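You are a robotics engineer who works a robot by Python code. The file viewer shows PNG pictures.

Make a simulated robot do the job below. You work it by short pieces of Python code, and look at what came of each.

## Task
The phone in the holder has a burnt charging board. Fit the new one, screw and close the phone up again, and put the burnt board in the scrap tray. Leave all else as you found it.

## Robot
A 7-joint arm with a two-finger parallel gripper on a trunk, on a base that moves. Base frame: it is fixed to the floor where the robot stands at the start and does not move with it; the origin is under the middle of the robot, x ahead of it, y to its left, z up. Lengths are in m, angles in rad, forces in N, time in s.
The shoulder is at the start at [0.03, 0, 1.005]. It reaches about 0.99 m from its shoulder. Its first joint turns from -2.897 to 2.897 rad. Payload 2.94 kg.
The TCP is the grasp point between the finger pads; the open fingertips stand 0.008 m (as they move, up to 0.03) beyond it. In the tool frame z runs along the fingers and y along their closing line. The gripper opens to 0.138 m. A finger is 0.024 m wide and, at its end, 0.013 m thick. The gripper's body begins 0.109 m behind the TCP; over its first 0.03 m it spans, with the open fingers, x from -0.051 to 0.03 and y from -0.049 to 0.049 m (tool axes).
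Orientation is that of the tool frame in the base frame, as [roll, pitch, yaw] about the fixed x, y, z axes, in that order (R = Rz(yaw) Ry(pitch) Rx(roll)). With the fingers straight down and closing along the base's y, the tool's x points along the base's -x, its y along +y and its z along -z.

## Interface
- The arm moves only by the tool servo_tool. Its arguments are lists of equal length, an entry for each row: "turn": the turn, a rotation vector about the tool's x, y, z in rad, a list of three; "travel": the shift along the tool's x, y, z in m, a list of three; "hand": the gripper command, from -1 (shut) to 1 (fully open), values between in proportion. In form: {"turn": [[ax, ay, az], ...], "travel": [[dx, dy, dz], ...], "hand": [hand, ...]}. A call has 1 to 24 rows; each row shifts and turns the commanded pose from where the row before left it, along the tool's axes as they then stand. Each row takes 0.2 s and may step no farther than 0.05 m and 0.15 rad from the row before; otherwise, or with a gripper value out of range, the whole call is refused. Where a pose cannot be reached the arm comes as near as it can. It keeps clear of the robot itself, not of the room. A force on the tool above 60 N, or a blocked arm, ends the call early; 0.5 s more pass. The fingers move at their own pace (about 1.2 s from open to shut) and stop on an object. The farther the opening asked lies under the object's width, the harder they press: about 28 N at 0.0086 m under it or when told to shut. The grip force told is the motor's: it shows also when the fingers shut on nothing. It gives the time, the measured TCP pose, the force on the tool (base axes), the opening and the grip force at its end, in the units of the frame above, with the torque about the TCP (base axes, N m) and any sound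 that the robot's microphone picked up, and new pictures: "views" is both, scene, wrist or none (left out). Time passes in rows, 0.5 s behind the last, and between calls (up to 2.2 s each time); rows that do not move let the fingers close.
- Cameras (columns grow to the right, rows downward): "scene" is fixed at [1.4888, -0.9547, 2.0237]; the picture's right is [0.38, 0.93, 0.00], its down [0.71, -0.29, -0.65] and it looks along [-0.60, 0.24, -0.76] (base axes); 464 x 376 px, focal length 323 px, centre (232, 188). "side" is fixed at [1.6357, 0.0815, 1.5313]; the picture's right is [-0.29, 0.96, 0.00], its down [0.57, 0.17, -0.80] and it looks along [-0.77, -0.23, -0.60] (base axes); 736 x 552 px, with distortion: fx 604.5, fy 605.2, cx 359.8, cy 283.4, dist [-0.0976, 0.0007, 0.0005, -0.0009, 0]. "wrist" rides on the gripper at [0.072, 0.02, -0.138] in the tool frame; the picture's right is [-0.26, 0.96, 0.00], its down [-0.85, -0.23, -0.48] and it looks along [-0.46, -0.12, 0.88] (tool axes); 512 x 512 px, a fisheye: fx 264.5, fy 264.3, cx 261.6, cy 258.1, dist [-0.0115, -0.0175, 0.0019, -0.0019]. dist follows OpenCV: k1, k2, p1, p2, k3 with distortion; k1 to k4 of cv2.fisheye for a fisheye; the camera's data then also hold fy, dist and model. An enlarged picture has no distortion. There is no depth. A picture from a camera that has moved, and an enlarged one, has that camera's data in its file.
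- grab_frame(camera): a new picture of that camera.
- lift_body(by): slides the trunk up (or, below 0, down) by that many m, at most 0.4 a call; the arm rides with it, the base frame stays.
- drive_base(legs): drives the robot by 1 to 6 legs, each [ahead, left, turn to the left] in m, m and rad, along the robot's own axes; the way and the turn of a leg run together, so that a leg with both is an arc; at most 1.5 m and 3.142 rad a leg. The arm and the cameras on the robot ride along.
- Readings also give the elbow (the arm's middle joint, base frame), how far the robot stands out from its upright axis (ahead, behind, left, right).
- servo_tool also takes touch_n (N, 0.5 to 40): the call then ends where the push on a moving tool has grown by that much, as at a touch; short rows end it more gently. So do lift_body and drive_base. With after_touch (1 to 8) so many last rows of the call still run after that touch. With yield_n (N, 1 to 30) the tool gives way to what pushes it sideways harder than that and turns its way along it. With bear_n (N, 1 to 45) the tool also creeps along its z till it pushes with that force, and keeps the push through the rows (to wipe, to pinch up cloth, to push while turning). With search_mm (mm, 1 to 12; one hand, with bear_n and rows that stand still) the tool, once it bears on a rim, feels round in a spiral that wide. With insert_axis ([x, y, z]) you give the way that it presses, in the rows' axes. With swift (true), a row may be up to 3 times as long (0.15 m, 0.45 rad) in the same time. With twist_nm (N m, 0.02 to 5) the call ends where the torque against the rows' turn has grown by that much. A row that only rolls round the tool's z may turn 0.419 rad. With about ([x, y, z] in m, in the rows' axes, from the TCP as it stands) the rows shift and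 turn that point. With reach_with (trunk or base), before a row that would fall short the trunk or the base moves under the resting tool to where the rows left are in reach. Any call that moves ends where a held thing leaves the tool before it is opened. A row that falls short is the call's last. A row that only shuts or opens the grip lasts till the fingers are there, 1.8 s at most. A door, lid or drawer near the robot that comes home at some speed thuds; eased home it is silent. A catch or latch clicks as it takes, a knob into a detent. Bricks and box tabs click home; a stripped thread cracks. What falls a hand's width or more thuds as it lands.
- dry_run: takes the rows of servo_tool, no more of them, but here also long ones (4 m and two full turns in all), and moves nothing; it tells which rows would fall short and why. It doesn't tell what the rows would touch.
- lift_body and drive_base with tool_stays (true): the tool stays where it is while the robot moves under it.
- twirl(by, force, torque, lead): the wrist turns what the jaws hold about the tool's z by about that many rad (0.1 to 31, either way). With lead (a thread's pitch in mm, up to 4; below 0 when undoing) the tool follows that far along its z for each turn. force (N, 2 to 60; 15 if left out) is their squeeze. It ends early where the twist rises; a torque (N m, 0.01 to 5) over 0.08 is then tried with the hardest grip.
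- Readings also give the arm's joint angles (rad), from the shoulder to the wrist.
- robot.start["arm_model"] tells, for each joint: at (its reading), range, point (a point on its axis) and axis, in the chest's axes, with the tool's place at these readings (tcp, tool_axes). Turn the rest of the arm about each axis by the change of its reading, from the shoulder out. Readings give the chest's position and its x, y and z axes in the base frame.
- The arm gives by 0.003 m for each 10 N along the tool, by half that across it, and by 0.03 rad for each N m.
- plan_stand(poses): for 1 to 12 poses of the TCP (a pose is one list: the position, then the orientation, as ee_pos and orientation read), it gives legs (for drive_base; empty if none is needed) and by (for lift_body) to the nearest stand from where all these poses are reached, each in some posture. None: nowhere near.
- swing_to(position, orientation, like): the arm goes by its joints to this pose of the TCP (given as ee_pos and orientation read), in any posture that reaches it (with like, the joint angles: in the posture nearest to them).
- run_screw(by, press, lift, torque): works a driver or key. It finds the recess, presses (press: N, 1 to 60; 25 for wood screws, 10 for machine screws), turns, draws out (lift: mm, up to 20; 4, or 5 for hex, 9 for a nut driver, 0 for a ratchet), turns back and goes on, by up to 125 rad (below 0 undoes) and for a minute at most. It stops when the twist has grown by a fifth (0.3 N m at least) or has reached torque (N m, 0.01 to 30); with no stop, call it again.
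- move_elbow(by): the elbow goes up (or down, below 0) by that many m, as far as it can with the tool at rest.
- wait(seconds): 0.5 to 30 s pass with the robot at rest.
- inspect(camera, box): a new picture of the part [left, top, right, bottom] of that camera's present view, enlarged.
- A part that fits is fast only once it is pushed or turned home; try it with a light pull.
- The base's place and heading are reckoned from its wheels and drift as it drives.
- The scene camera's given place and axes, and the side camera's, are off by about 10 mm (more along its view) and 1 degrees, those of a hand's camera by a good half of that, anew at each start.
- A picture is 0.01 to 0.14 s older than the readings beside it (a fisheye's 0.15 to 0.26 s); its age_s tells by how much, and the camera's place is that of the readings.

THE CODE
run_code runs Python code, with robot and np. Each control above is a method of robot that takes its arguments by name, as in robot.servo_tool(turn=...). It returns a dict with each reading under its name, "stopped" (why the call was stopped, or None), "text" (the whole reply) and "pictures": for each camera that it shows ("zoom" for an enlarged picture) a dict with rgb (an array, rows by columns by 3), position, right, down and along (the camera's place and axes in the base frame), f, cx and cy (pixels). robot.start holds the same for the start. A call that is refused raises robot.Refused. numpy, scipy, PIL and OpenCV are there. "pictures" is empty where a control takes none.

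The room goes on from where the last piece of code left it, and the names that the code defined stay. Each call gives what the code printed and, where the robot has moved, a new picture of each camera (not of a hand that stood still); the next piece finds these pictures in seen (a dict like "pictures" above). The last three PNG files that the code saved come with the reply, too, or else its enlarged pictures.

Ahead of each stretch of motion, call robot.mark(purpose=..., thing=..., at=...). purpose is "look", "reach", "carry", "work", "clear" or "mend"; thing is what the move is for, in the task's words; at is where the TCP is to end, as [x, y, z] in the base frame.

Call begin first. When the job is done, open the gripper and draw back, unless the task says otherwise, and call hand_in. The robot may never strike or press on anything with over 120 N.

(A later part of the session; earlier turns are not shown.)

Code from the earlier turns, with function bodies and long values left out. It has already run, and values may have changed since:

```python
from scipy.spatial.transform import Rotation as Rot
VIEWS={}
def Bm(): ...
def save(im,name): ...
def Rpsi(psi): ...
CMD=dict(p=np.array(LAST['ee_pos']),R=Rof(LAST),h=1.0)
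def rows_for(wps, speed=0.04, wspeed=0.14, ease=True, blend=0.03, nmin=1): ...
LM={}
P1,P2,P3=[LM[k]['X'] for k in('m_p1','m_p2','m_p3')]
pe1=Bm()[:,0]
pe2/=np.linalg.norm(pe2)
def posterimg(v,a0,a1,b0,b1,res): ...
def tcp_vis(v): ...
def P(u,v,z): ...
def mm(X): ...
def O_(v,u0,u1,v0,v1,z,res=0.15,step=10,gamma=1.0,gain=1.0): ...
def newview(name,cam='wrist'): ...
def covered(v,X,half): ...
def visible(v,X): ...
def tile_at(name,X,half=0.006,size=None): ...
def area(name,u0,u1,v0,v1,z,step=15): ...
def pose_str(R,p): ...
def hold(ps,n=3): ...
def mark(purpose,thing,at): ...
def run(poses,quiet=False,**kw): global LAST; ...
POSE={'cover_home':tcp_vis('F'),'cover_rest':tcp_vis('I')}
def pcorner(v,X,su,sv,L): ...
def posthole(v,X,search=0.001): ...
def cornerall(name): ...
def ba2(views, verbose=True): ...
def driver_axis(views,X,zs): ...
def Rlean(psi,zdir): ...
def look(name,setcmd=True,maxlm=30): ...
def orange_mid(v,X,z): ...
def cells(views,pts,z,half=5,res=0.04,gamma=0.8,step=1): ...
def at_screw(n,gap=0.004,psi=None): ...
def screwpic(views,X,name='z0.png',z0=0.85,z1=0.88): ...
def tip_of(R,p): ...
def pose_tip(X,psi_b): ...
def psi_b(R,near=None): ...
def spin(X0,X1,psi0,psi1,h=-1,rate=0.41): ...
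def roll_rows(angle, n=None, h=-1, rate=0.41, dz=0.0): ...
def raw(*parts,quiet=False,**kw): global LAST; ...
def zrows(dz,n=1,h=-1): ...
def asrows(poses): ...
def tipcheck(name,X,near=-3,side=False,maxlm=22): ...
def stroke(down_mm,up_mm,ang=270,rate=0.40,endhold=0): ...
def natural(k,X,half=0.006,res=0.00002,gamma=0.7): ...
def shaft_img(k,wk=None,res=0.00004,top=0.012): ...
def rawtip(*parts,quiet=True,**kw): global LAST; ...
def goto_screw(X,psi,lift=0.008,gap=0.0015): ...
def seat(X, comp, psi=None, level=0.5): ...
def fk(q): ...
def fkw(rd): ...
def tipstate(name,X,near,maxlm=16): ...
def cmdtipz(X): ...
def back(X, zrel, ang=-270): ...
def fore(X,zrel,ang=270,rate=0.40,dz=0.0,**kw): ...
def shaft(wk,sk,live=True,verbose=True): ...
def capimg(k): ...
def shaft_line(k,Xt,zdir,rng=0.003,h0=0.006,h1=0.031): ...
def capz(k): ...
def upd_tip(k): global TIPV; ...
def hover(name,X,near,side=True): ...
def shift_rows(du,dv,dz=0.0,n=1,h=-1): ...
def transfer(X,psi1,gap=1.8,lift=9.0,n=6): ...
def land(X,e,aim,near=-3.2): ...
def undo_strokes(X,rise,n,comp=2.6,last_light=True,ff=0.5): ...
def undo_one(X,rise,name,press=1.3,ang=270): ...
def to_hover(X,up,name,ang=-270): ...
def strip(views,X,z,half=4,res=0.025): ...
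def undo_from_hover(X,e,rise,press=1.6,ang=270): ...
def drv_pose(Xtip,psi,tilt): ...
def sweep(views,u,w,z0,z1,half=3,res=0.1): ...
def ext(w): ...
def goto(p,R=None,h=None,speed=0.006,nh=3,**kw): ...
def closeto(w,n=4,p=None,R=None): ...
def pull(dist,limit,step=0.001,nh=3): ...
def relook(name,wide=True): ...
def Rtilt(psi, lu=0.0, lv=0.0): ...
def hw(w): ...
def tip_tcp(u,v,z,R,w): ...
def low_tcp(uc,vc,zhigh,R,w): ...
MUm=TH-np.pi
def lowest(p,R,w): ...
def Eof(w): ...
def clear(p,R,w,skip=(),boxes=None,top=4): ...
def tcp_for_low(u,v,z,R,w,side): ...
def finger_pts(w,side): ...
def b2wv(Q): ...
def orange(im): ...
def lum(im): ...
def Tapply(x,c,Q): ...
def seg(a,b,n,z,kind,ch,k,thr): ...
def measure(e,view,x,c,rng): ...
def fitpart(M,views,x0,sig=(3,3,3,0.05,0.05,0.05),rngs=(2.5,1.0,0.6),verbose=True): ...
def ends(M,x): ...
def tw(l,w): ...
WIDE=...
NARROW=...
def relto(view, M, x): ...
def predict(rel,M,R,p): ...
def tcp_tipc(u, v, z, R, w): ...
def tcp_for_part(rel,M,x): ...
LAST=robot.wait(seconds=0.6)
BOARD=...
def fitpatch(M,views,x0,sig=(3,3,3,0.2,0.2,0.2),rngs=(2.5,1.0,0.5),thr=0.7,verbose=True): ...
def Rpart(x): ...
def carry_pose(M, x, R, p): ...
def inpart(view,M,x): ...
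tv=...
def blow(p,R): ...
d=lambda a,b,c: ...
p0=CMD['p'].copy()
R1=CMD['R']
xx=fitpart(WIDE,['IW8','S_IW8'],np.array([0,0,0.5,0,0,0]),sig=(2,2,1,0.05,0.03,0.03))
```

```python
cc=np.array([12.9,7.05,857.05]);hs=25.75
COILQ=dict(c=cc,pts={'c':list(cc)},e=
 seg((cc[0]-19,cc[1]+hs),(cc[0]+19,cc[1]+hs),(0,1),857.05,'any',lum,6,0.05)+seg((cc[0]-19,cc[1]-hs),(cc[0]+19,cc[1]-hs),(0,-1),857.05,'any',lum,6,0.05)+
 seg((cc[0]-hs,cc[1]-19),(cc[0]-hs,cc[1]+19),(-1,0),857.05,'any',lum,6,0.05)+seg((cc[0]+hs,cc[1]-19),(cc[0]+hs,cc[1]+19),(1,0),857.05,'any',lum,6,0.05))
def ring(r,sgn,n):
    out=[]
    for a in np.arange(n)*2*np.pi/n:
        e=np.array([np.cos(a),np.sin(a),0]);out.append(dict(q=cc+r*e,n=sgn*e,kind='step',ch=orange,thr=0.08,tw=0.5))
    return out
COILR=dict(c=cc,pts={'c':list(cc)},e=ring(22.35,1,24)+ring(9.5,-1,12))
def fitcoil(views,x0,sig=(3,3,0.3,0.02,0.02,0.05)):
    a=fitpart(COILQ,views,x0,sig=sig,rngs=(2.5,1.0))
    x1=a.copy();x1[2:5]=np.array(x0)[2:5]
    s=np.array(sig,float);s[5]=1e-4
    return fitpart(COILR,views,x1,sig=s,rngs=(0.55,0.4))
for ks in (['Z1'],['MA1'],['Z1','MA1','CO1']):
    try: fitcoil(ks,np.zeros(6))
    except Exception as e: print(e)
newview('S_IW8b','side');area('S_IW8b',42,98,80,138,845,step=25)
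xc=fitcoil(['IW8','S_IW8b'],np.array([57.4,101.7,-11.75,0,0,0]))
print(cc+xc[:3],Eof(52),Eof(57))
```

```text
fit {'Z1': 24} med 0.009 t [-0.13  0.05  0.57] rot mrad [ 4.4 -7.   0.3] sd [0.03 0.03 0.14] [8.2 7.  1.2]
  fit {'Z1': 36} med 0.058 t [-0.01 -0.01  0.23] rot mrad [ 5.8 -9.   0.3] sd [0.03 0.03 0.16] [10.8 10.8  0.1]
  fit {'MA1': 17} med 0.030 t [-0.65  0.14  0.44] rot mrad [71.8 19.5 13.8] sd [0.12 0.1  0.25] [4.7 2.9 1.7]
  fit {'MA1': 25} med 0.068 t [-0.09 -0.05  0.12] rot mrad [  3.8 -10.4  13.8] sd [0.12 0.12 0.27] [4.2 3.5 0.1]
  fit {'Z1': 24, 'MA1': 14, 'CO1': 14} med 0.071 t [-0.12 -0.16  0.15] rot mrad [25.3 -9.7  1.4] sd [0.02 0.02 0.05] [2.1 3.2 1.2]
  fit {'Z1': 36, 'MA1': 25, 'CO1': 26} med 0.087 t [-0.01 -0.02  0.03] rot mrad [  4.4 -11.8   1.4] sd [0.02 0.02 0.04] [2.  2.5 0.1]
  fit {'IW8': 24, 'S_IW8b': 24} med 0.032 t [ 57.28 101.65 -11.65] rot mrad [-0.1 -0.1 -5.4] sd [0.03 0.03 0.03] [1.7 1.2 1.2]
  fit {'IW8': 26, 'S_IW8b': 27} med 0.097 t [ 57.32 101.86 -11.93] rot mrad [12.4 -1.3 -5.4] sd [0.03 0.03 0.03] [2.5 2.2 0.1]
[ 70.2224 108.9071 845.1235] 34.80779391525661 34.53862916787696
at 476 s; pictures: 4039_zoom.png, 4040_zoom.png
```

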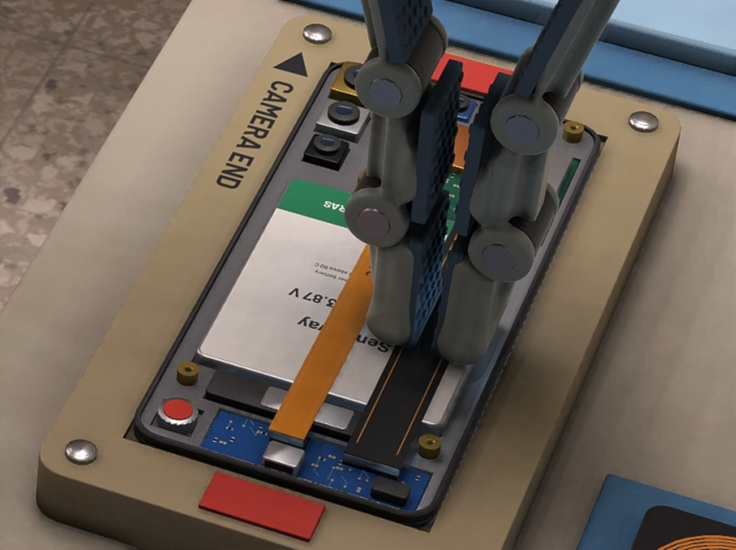

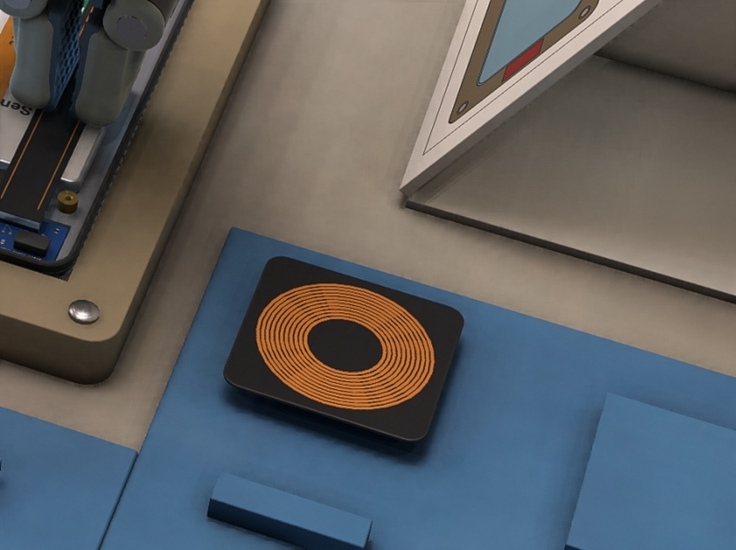

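```python
print({n:mm(l['X']) for n,l in LM.items() if n.startswith('k_mb')})
for n in LM:
    if n.startswith('k_s1') or n.startswith('k_s2'): LM[n]['off']=False
R,p=tcp_vis('IW8');CMD.update(p=p,R=R)
Rg=Rpsi(MUm-0.005);pg=P(70.2,108.8,845.3-3.3+Eof(52)+0.15);ph=pg+d(0,0,8.5)
mark('reach','charging coil',pg)
ps=rows_for([(p+d(1,2,14),R,hw(10)),(P(66,100,900),Rg,hw(58)),(ph,Rg,hw(58))],speed=0.018,blend=0.012)
print(len(ps),[mm(q[0]).round(0).tolist() for q in ps])
run(hold(ps))
look('IC1');newview('S_IC1','side')
area('IC1',42,98,80,138,845,step=14)
xc1=fitcoil(['IC1','IW8','S_IW8b'],xc)
area('S_IC1',-38,70,-7,28,856,step=25)
xn=fitpart(NARROW,['S_IC1'],np.zeros(6),sig=(0.05,2,0.05,0.002,0.001,0.03));ends(NARROW,xn)
xn=fitpart(WIDE,['S_IC1'],np.zeros(6),sig=(0.05,2,0.05,0.002,0.001,0.03));ends(WIDE,xn)
save(tv('IC1'),'a.png')
```

```text
{'k_mb0': array([ 56.45,  94.8 , 844.22]), 'k_mb1': array([ 82.99, 124.57, 844.22]), 'k_mb2': array([ 56.38, 124.47, 844.26]), 'k_mb3': array([ 83.14,  94.78, 844.3 ])}
9 [[17.0, 21.0, 897.0], [23.0, 31.0, 902.0], [32.0, 45.0, 902.0], [41.0, 59.0, 901.0], [49.0, 73.0, 901.0], [58.0, 87.0, 900.0], [66.0, 100.0, 898.0], [69.0, 106.0, 890.0], [70.0, 109.0, 885.0]]
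t 478.8 b [ 69.6 108.9 885.3] F [-1.4, 0.3, -0.7] T [-0.03, 0.0, 0.0] w 0.0581 ff 0.0 q [-0.099, 0.4, -0.044, 1.763, 0.026, 0.983, 1.578] chest z 1.0048 stop 
    mean force : [-0.25, 0.38, 0.0]
   meas-cmd mm [-0.59  0.05 -0.16] mrad [-3.6  5.  -0.8]
 pnp IC1 25 rms 0.94 d [-0.3  -1.31  0.82 -0.46  0.73 -0.29] sd [0.37 0.36 0.17 0.02 0.02 0.03]
  tcp [ 69.71 108.89 884.97] psi 3.1375 lean(u,v) [-3.8 -4.4] mrad | vis-cmd [-0.49  0.09 -0.49] [-4.4  3.8  0.9]
  fit {'IC1': 24, 'IW8': 24, 'S_IW8b': 24} med 0.047 t [ 57.31 101.65 -11.64] rot mrad [-0.6  1.4 -4.5] sd [0.02 0.03 0.03] [1.6 1.1 1.1]
  fit {'IC1': 36, 'IW8': 26, 'S_IW8b': 30} med 0.112 t [ 57.46 101.54 -11.87] rot mrad [ -9.4 -12.   -4.5] sd [0.02 0.02 0.03] [2.4 1.6 0.1]
  fit {'S_IC1': 48} med 0.106 t [ 0.01  0.05 -0.01] rot mrad [  0.    1.6 -12. ] sd [0.05 0.04 0.05] [2.  0.9 1.2]
     main [0.02 0.68 0.07]     sub [ 0.01 -0.57 -0.09]
  fit {'S_IC1': 52} med 0.053 t [-0.01  0.1   0.01] rot mrad [ 0.2  2.1 -2.6] sd [0.04 0.03 0.04] [2.  0.7 1. ]
     main [-0.01  0.23  0.13]     sub [-0.01 -0.04 -0.1 ]
at 479 s; pictures: scene, wrist, side, a.png
```

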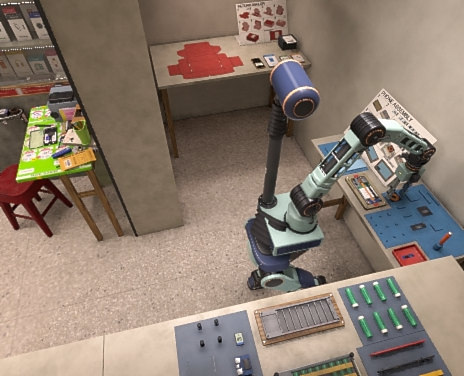

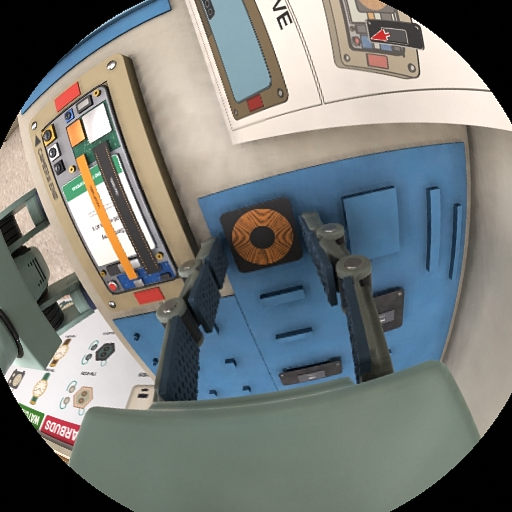

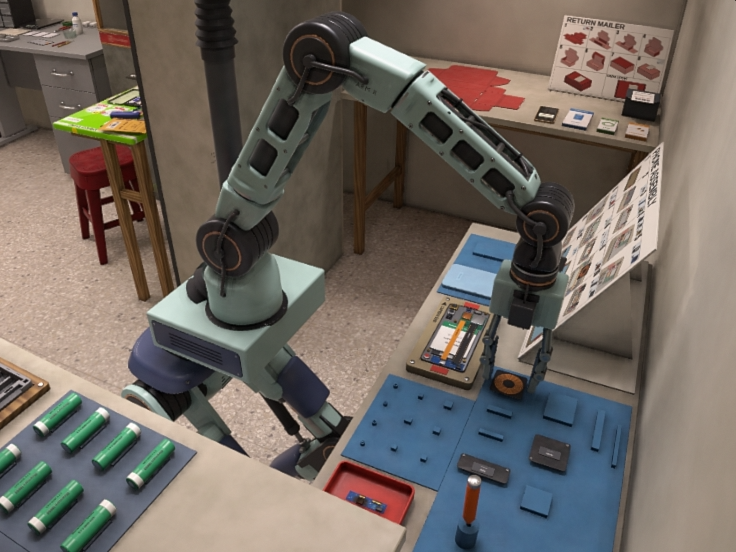

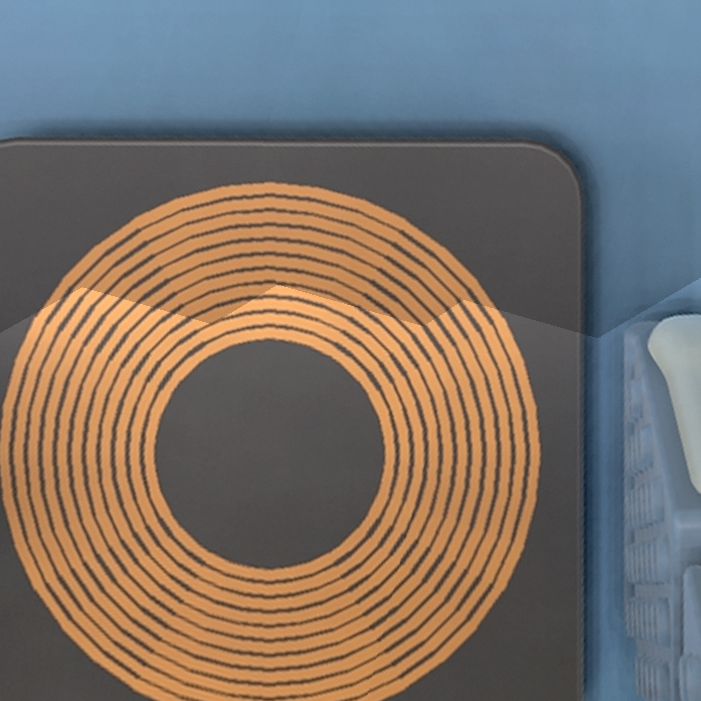

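```python
pg=P(70.25,108.7,845.3-3.4+Eof(52)+0.15)
goto(pg,Rg,speed=0.005,touch_n=4)
look('IC2',setcmd=False)
R,p=tcp_vis('IC2');print(np.round((p-pg)@Bm()*1000,2))
save(tv('IC2'),'a.png')
```

```text
t 480.4 b [ 71.7 109.9 877. ] F [0.4, 0.3, -0.5] T [0.01, -0.02, -0.02] w 0.0581 ff 0.0 q [-0.099, 0.405, -0.044, 1.78, 0.024, 0.951, 1.578] chest z 1.0048 stop 
    mean force : [0.02, 0.21, 0.17]
   meas-cmd mm [1.43 1.17 0.14] mrad [ 4.6  1.  -1.8]
 pnp IC2 27 rms 1.19 d [ 0.03 -0.02  2.67 -0.75  0.18  0.09] sd [0.37 0.37 0.17 0.02 0.02 0.03]
  tcp [ 70.61 108.92 876.79] psi 3.1378 lean(u,v) [-1.5  4.4] mrad | vis-cmd [ 0.36  0.22 -0.06] [4.4 1.5 1.2]
[ 0.36  0.22 -0.06]
at 480 s; pictures: scene, wrist, side, a.png
```

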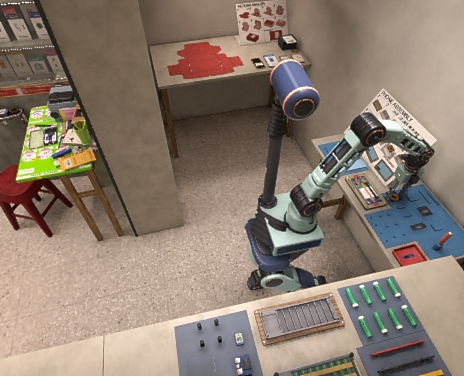

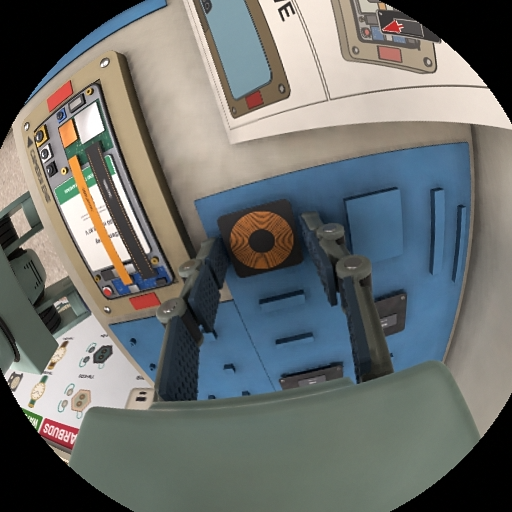

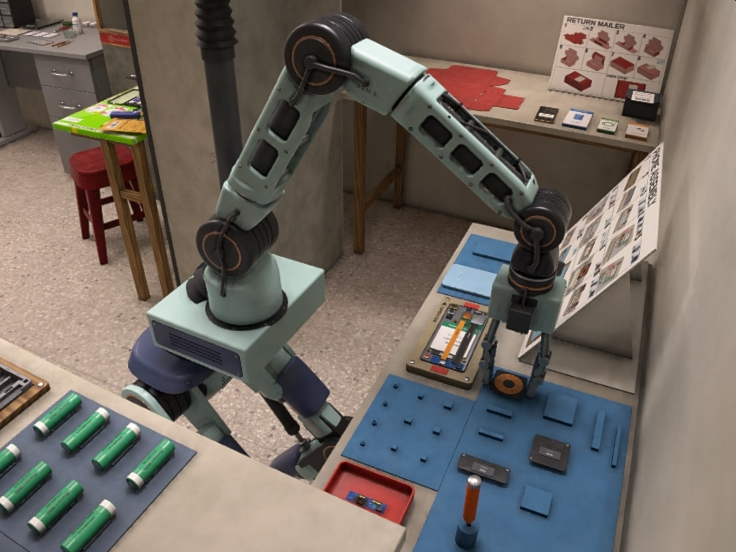

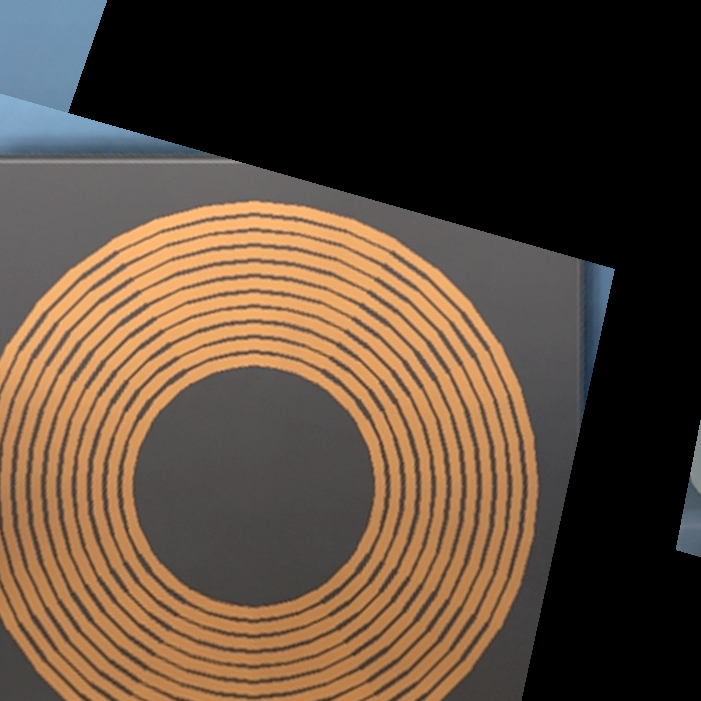

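```python
pc=CMD['p']+d(0,-0.3,0)
run([(pc,CMD['R'],hw(47))]*5)
if 0.050<LAST['width']<0.054:
    R,p=tcp_vis('IC2');CMD.update(p=p+d(0,-0.2,0),R=R)
    x0=np.array([57.35,101.65,-11.7,0,0,-0.0045]);relC=relto('IC2',COILQ,x0)
    Rh,ph=tcp_for_part(relC,COILQ,np.array([0,0,7.5,0,0,0.]));print(pose_str(Rh,ph))
    mark('carry','charging coil',ph-d(0,0,5))
    h=CMD['h'];b1=mm(ph)
    ps=rows_for([(P(69,106,900),R,h),(P(b1[0]+5,b1[1]+8,901),Rh,h),(ph,Rh,h)],speed=0.016,blend=0.01)
    print(len(ps),[mm(q[0]).round(0).tolist() for q in ps])
    run(hold(ps))
    look('IC3');newview('S_IC3','side')
    xp=predict(relC,COILQ,*tcp_vis('IC3'));print(np.round(xp,3))
    area('IC3',-14,40,-20,34,857+xp[2],step=13);area('S_IC3',-14,40,-20,34,857+xp[2],step=25)
    xx=fitcoil(['IC3','S_IC3'],xp,sig=(3,3,1,0.02,0.03,0.03))
    save(tv('IC3'),'a.png')
```

```text
t 482.0 b [ 71.7 109.9 877. ] F [-0.3, 0.1, -0.3] T [0.0, -0.03, 0.04] w 0.052 ff 11.8 q [-0.099, 0.405, -0.044, 1.78, 0.024, 0.951, 1.578] chest z 1.0048 stop 
    mean force : [-0.12, 0.11, -0.22]
   meas-cmd mm [1.43 1.47 0.14] mrad [ 4.6  1.  -1.8]
tcp [ 13.26   7.27 895.99] psi -3.1409 lean(u,v) [-1.6  4.4] mrad
11 [[70.0, 108.0, 884.0], [68.0, 105.0, 897.0], [63.0, 95.0, 900.0], [56.0, 82.0, 900.0], [49.0, 69.0, 900.0], [41.0, 57.0, 901.0], [34.0, 44.0, 901.0], [27.0, 31.0, 901.0], [20.0, 19.0, 901.0], [15.0, 11.0, 898.0], [13.0, 7.0, 896.0]]
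t 484.9 b [ 13.5   6.7 895.4] F [0.2, 0.8, 0.1] T [-0.01, -0.02, -0.01] w 0.052 ff 11.9 q [-0.223, 0.148, -0.002, 2.086, 0.005, 0.909, 1.742] chest z 1.0048 stop 
    mean force : [0.0, -0.32, 0.11]
   meas-cmd mm [ 0.26 -0.53 -0.59] mrad [-6.   1.4  1.5]
 pnp IC3 36 rms 1.17 d [ 1.81 -2.06  2.56 -0.85 -0.33  0.47] sd [0.54 0.3  0.16 0.02 0.04 0.04]
  tcp [ 13.14   6.47 896.11] psi -3.1363 lean(u,v) [-1.6 -0.5] mrad | vis-cmd [-0.13 -0.8   0.11] [-4.9  0.   4.6]
[-0.126 -0.953  7.613 -0.005  0.     0.005]
  fit {'IC3': 24, 'S_IC3': 22} med 0.096 t [-0.07 -0.67  7.78] rot mrad [4.5 1.4 5.9] sd [0.03 0.03 0.04] [2.9 1.7 1.5]
  fit {'IC3': 36, 'S_IC3': 32} med 0.100 t [ 0.08 -0.7   7.6 ] rot mrad [ 5.2 -9.   5.9] sd [0.02 0.03 0.03] [3.  1.9 0.1]
at 485 s; pictures: scene, wrist, side, a.png
```

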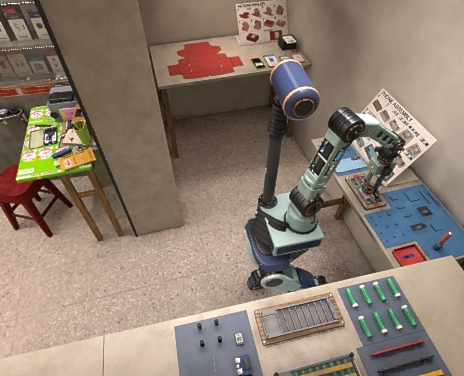

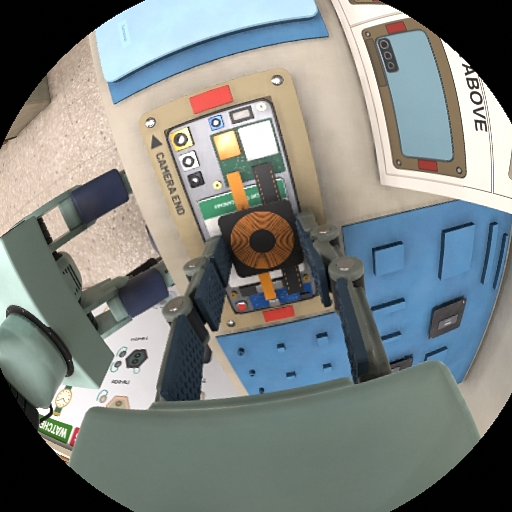

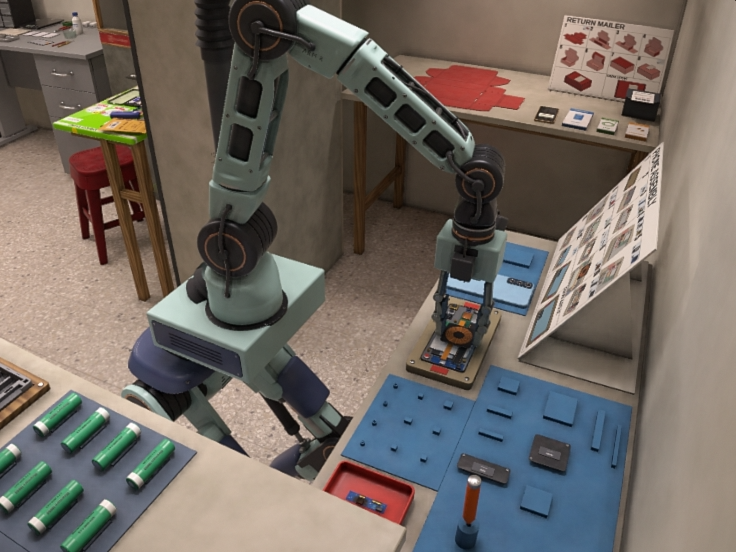

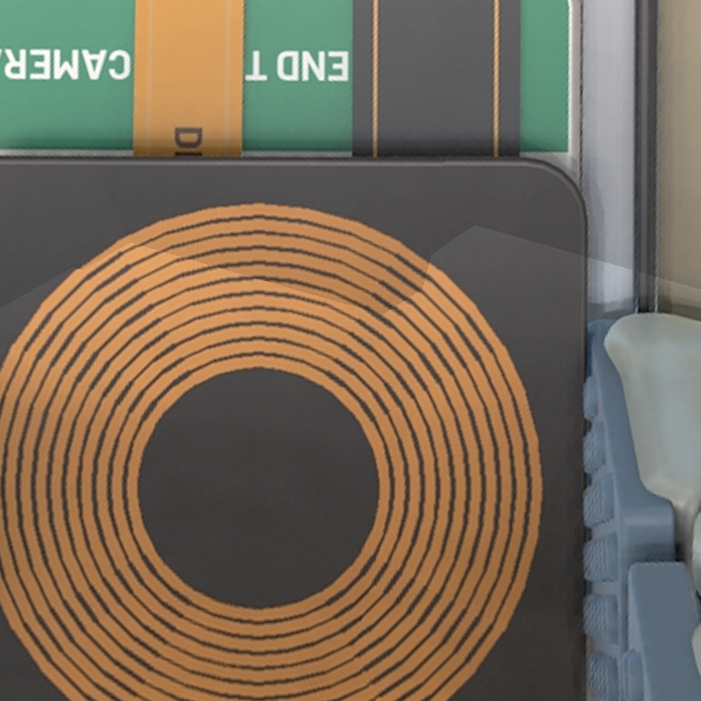

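```python
for n in LM:
    if n.startswith('k_mb'): LM[n]['off']=False
xq=np.array([0.0,-0.68,7.7,0,0,0.0059]);relC=relto('IC3',COILQ,xq)
R1=Rot.from_rotvec([0,0,-0.005]).as_matrix()@CMD['R']
p1=CMD['p']+d(0,0.6,-5.0)
goto(p1,R1,speed=0.003,touch_n=3)
look('IC4',setcmd=False)
xp=predict(relC,COILQ,*tcp_vis('IC4'));print(np.round(xp,3))
print(mm(tcp_vis('IC4')[1])[2]-34.96);save(tv('IC4'),'a.png')
```

```text
t 486.5 b [ 13.6   7.5 890.7] F [0.6, 0.1, -0.6] T [0.02, -0.02, -0.02] w 0.052 ff 11.7 q [-0.225, 0.154, -0.003, 2.094, 0.0, 0.888, 1.754] chest z 1.0048 stop 
    mean force : [-0.07, 0.04, -0.31]
   meas-cmd mm [ 0.48  0.39 -0.41] mrad [ 7.1 -3.6 -6.1]
 pnp IC4 37 rms 1.16 d [ 0.4  -0.38  1.62 -0.57  0.22  0.69] sd [0.53 0.31 0.17 0.02 0.04 0.04]
  tcp [ 13.49   7.58 891.5 ] psi 3.1381 lean(u,v) [0.6 6.6] mrad | vis-cmd [0.35 0.51 0.39] [ 7.1 -2.2 -3.7]
[ 0.42   0.654  3.09   0.007 -0.002 -0.003]
856.54
at 487 s; pictures: scene, wrist, side, a.png
```

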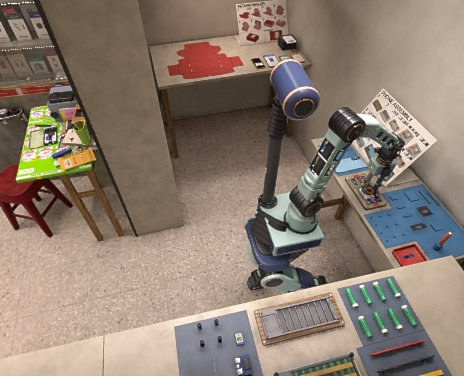

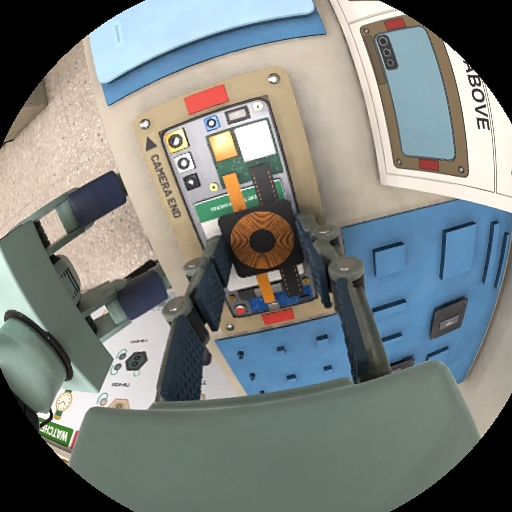

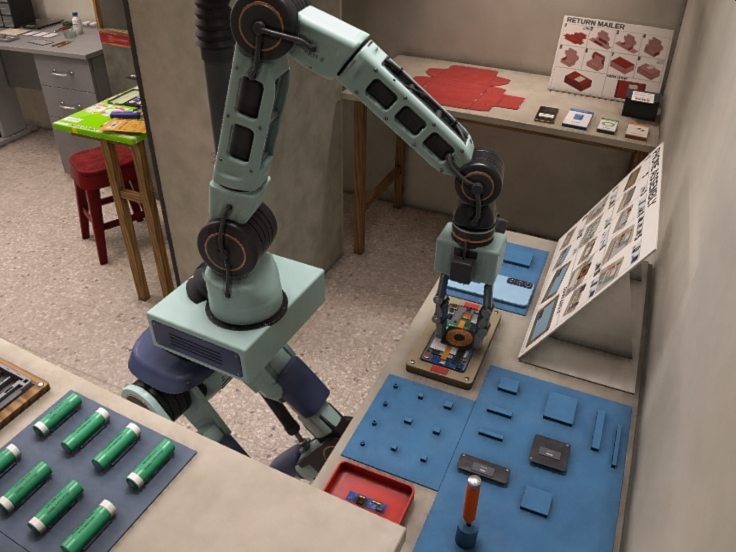

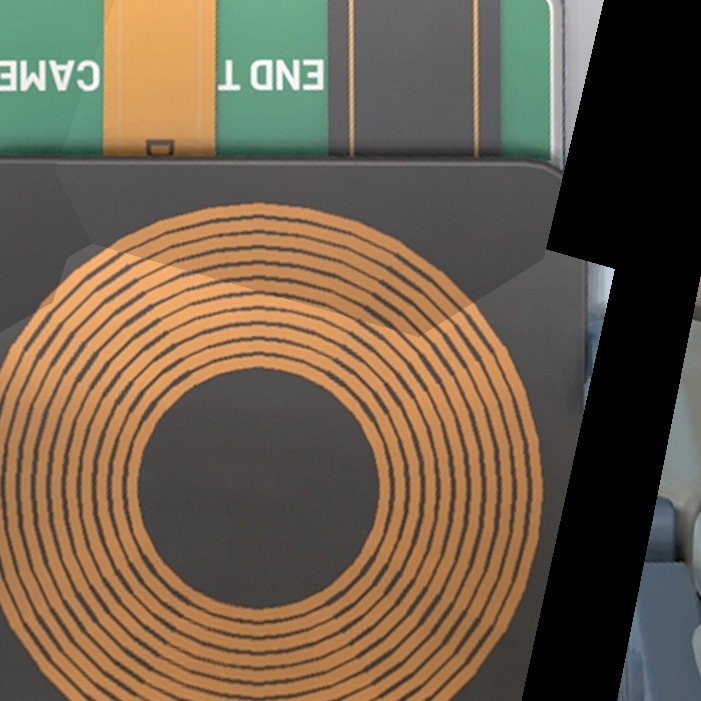

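```python
p0=CMD['p']+d(-0.4,-0.6,-0.7);R1=CMD['R']
run([(p0,R1,CMD['h'])]*3,quiet=True)
mark('clear','charging coil',p0+d(0,0,5))
run([(p0,R1,hw(55.5))]*3+[(p0+d(0,0,2.5),R1,hw(55.5))]+[(p0+d(0,0,5.0),R1,hw(55.5))]*4)
look('IC5');newview('S_IC5','side')
area('IC5',-14,40,-20,34,858,step=13);area('S_IC5',-14,40,-20,34,858,step=25)
xx=fitcoil(['IC5','S_IC5'],np.array([0,0,1.2,0,0,0]),sig=(3,3,1,0.03,0.03,0.03))
print(mm(CMD['p'])[2]-Eof(55.5)-0.15,[round(Eof(w),2) for w in (10,15,20,26,35,45,55)]);save(tv('IC5'),'a.png')
```

```text
t 489.2 b [ 12.1   7.4 896.1] F [0.3, -0.3, -1.0] T [0.02, 0.0, -0.02] w 0.055 ff 0.0 q [-0.229, 0.145, -0.002, 2.091, 0.0, 0.899, 1.758] chest z 1.0048 stop 
    mean force : [0.04, -0.1, 0.15]
   meas-cmd mm [-0.64  0.96  0.69] mrad [ 7.1 -3.6 -6.1]
 pnp IC5 31 rms 1.00 d [ 0.67 -0.49  1.97 -0.39 -0.07 -0.06] sd [0.65 0.32 0.18 0.03 0.05 0.05]
  tcp [ 12.27   7.   895.63] psi 3.1388 lean(u,v) [0.8 7.2] mrad | vis-cmd [-0.46  0.53  0.23] [ 7.7 -2.4 -3.1]
  fit {'IC5': 24, 'S_IC5': 24} med 0.046 t [ 0.08 -0.27  1.03] rot mrad [-7.8  0.1 -2. ] sd [0.03 0.03 0.05] [3.2 1.5 1.4]
  fit {'IC5': 36, 'S_IC5': 31} med 0.089 t [-0.14 -0.3   1.65] rot mrad [-1.2 -7.7 -2. ] sd [0.02 0.02 0.03] [3.  1.7 0.1]
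860.8505439641852 [np.float64(33.66), np.float64(34.2), np.float64(34.63), np.float64(35.03), np.float64(35.23), np.float64(35.1), np.float64(34.66)]
at 489 s; pictures: scene, wrist, side, a.png
```

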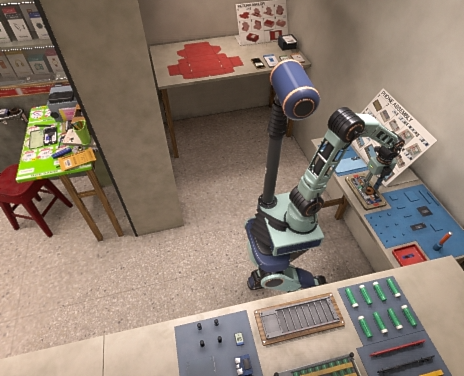

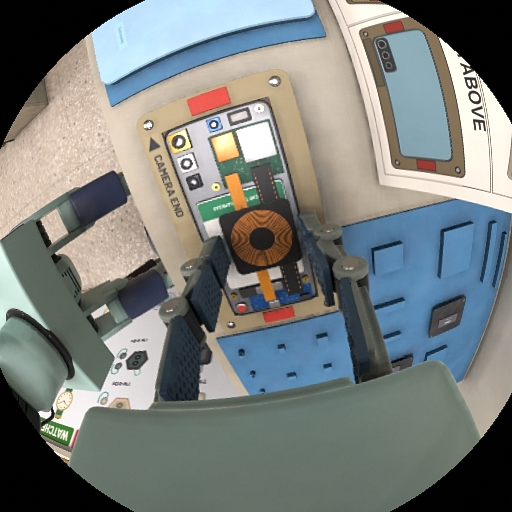

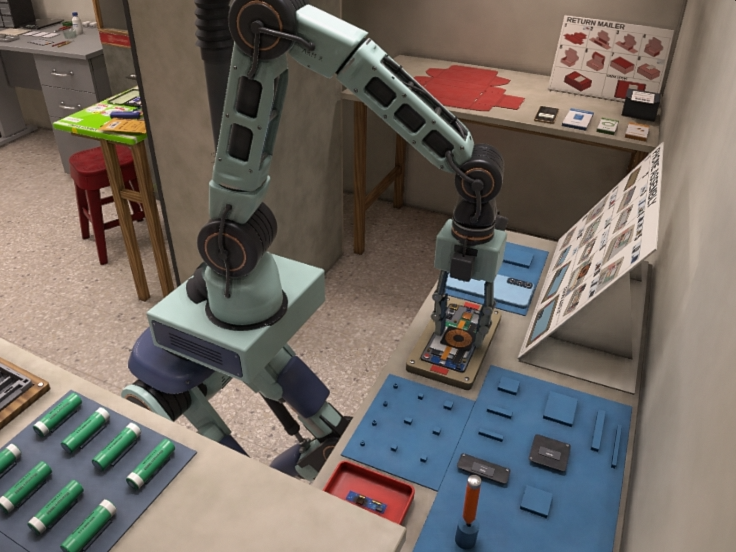

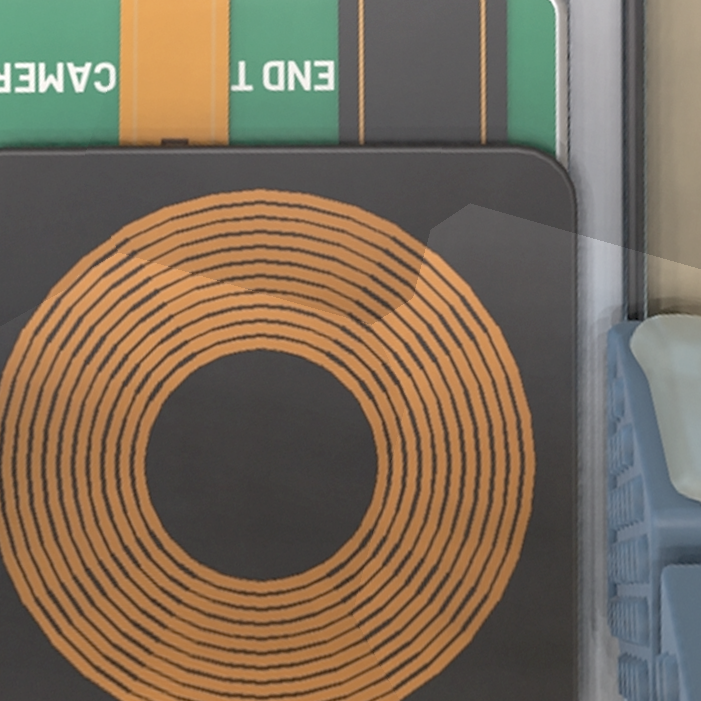

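```python
p0=CMD['p'].copy();R1=CMD['R']
mark('work','charging coil',p0+d(0.5,0,-4.5))
run([(p0+d(0.2,0,0.3),R1,hw(40)),(p0+d(0.4,0,0.3),R1,hw(24)),(p0+d(0.5,0,0),R1,hw(16)),(p0+d(0.5,0,-0.8),R1,hw(16))]+[(p0+d(0.5,0,-z),R1,hw(16)) for z in np.arange(1.7,9.5,0.9)],touch_n=5.5)
look('IC6',setcmd=False);newview('S_IC6','side')
area('IC6',-14,40,-20,34,857,step=13);area('S_IC6',-14,40,-20,34,857,step=25)
xx=fitcoil(['IC6','S_IC6'],np.array([0,0,0.2,0,0,0]),sig=(3,3,1,0.03,0.03,0.03))
print(mm(tcp_vis('IC6')[1])[2]-Eof(16)-0.15);save(tv('IC6'),'a.png')
```

```text
t 493.1 b [ 13.8   6.4 891.4] F [0.1, 0.0, 0.9] T [-0.02, 0.03, -0.03] w 0.0161 ff 0.0 q [-0.227, 0.152, -0.003, 2.096, 0.0, 0.888, 1.756] chest z 1.0047 stop stopped in row 12: the force on the tool changed by as much as was asked; the commanded pose now lies on the r
    heard : snap
   meas-cmd mm [ 1.   -0.63  0.  ] mrad [-2.6 -0.2 -2. ]
 pnp IC6 34 rms 1.07 d [ 0.24 -0.99  2.08 -0.8   1.05 -0.07] sd [0.54 0.32 0.18 0.02 0.04 0.04]
  tcp [ 13.11   7.25 891.43] psi 3.1388 lean(u,v) [1.2 5.3] mrad | vis-cmd [0.34 0.25 0.03] [-1.9 -0.4  0. ]
  fit {'IC6': 17, 'S_IC6': 20} med 0.055 t [ 0.04  0.02 -0.2 ] rot mrad [-9.4 -3.1 -3.3] sd [0.03 0.04 0.05] [3.7 1.8 1.8]
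  fit {'IC6': 21, 'S_IC6': 13} med 0.088 t [-0.18 -0.06  0.3 ] rot mrad [-23.8   3.   -3.3] sd [0.03 0.04 0.05] [6.2 3.  0.1]
856.9867866356092
at 493 s; pictures: scene, wrist, side, a.png
```

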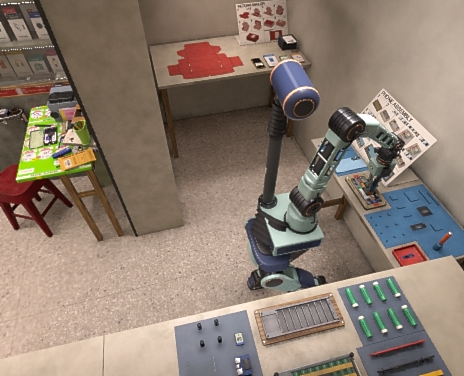

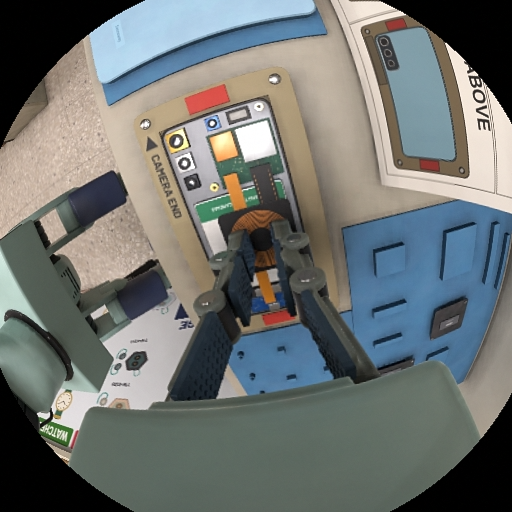

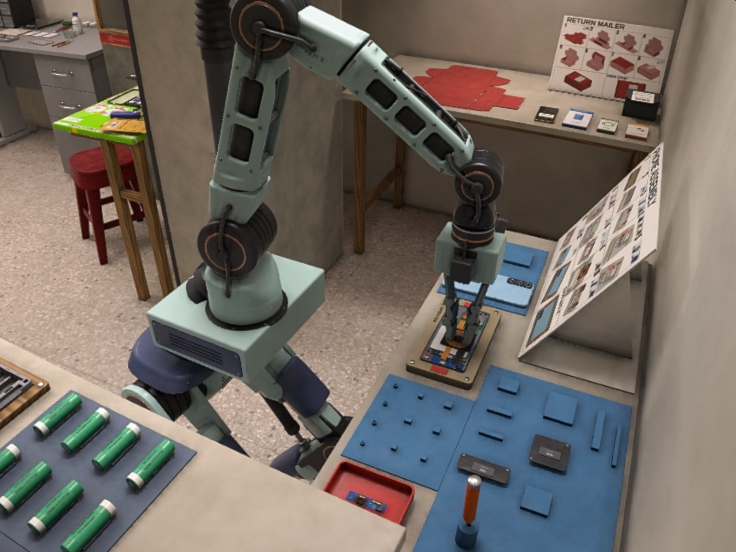

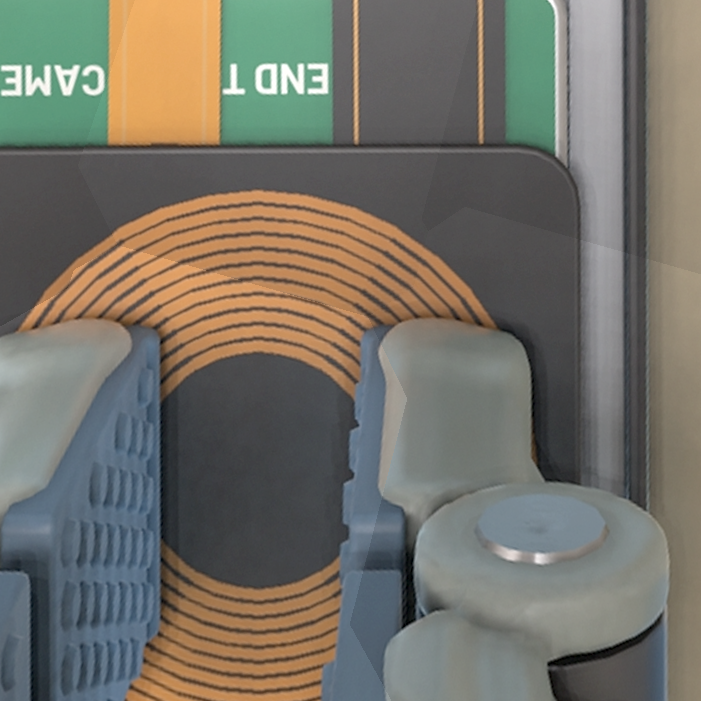

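```python
import glob,os
print(sorted(glob.glob('*.png'),key=os.path.getmtime)[:5], len(glob.glob('*.png')))
print([f for f in glob.glob('*.png') if 'zoom' not in f][:60])
r=robot.inspect(camera='side',box=[515,140,665,370]);save(r['pictures']['zoom']['rgb'],'a.png')
```

```text
['z3.png', 'z2.png', 'z1.png', 'z0.png', 'c.png'] 7
['a.png', 'c.png', 'z0.png', 'z3.png', 'z1.png', 'z2.png', 'b.png']
at 493 s; pictures: a.png
```

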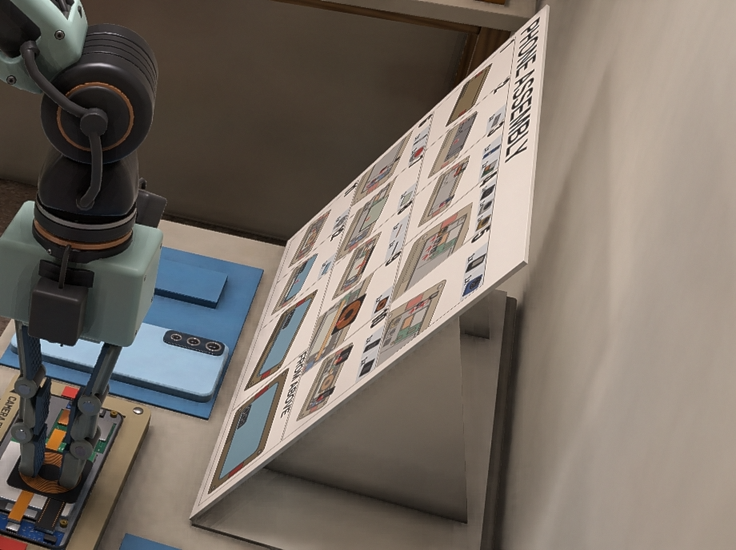

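```python
print(mm(P2),pe1@Bm(),pe2@Bm())
best=[]
Xp=P(-60,175,956)
for k,v in VIEWS.items():
    try:
        if v['cam']=='wrist' and visible(v,Xp) and covered(v,Xp,0.02): best.append(k)
    except Exception as e: pass
print(best)
Wim=[]
for k in best[:3]:
    Wim.append(posterimg(k,-0.42,0.03,-0.03,0.30,0.0004))
for i,im in enumerate(Wim): save(im.astype(np.uint8),'abc'[i]+'.png')
```

```text
[-22.18 115.06 857.39] [0.9999 0.0148 0.    ] [-0.0075  0.5094  0.8605]
[]
at 493 s; pictures: none, as the robot has not moved
```

```python
r=robot.inspect(camera='scene',box=[365,95,445,165]);save(r['pictures']['zoom']['rgb'],'a.png')
newview('S_PO','side')
for u in (-20,-70,-130,-200):
    for s in (0.03,0.08,0.13,0.18): tile_at('S_PO',P2+pe1*(u+22)/1000+pe2*s,0.004)
im=posterimg('S_PO',-0.42,0.03,-0.03,0.33,0.0004);save(im.astype(np.uint8),'b.png')
```

```text
at 493 s; pictures: a.png, b.png
```

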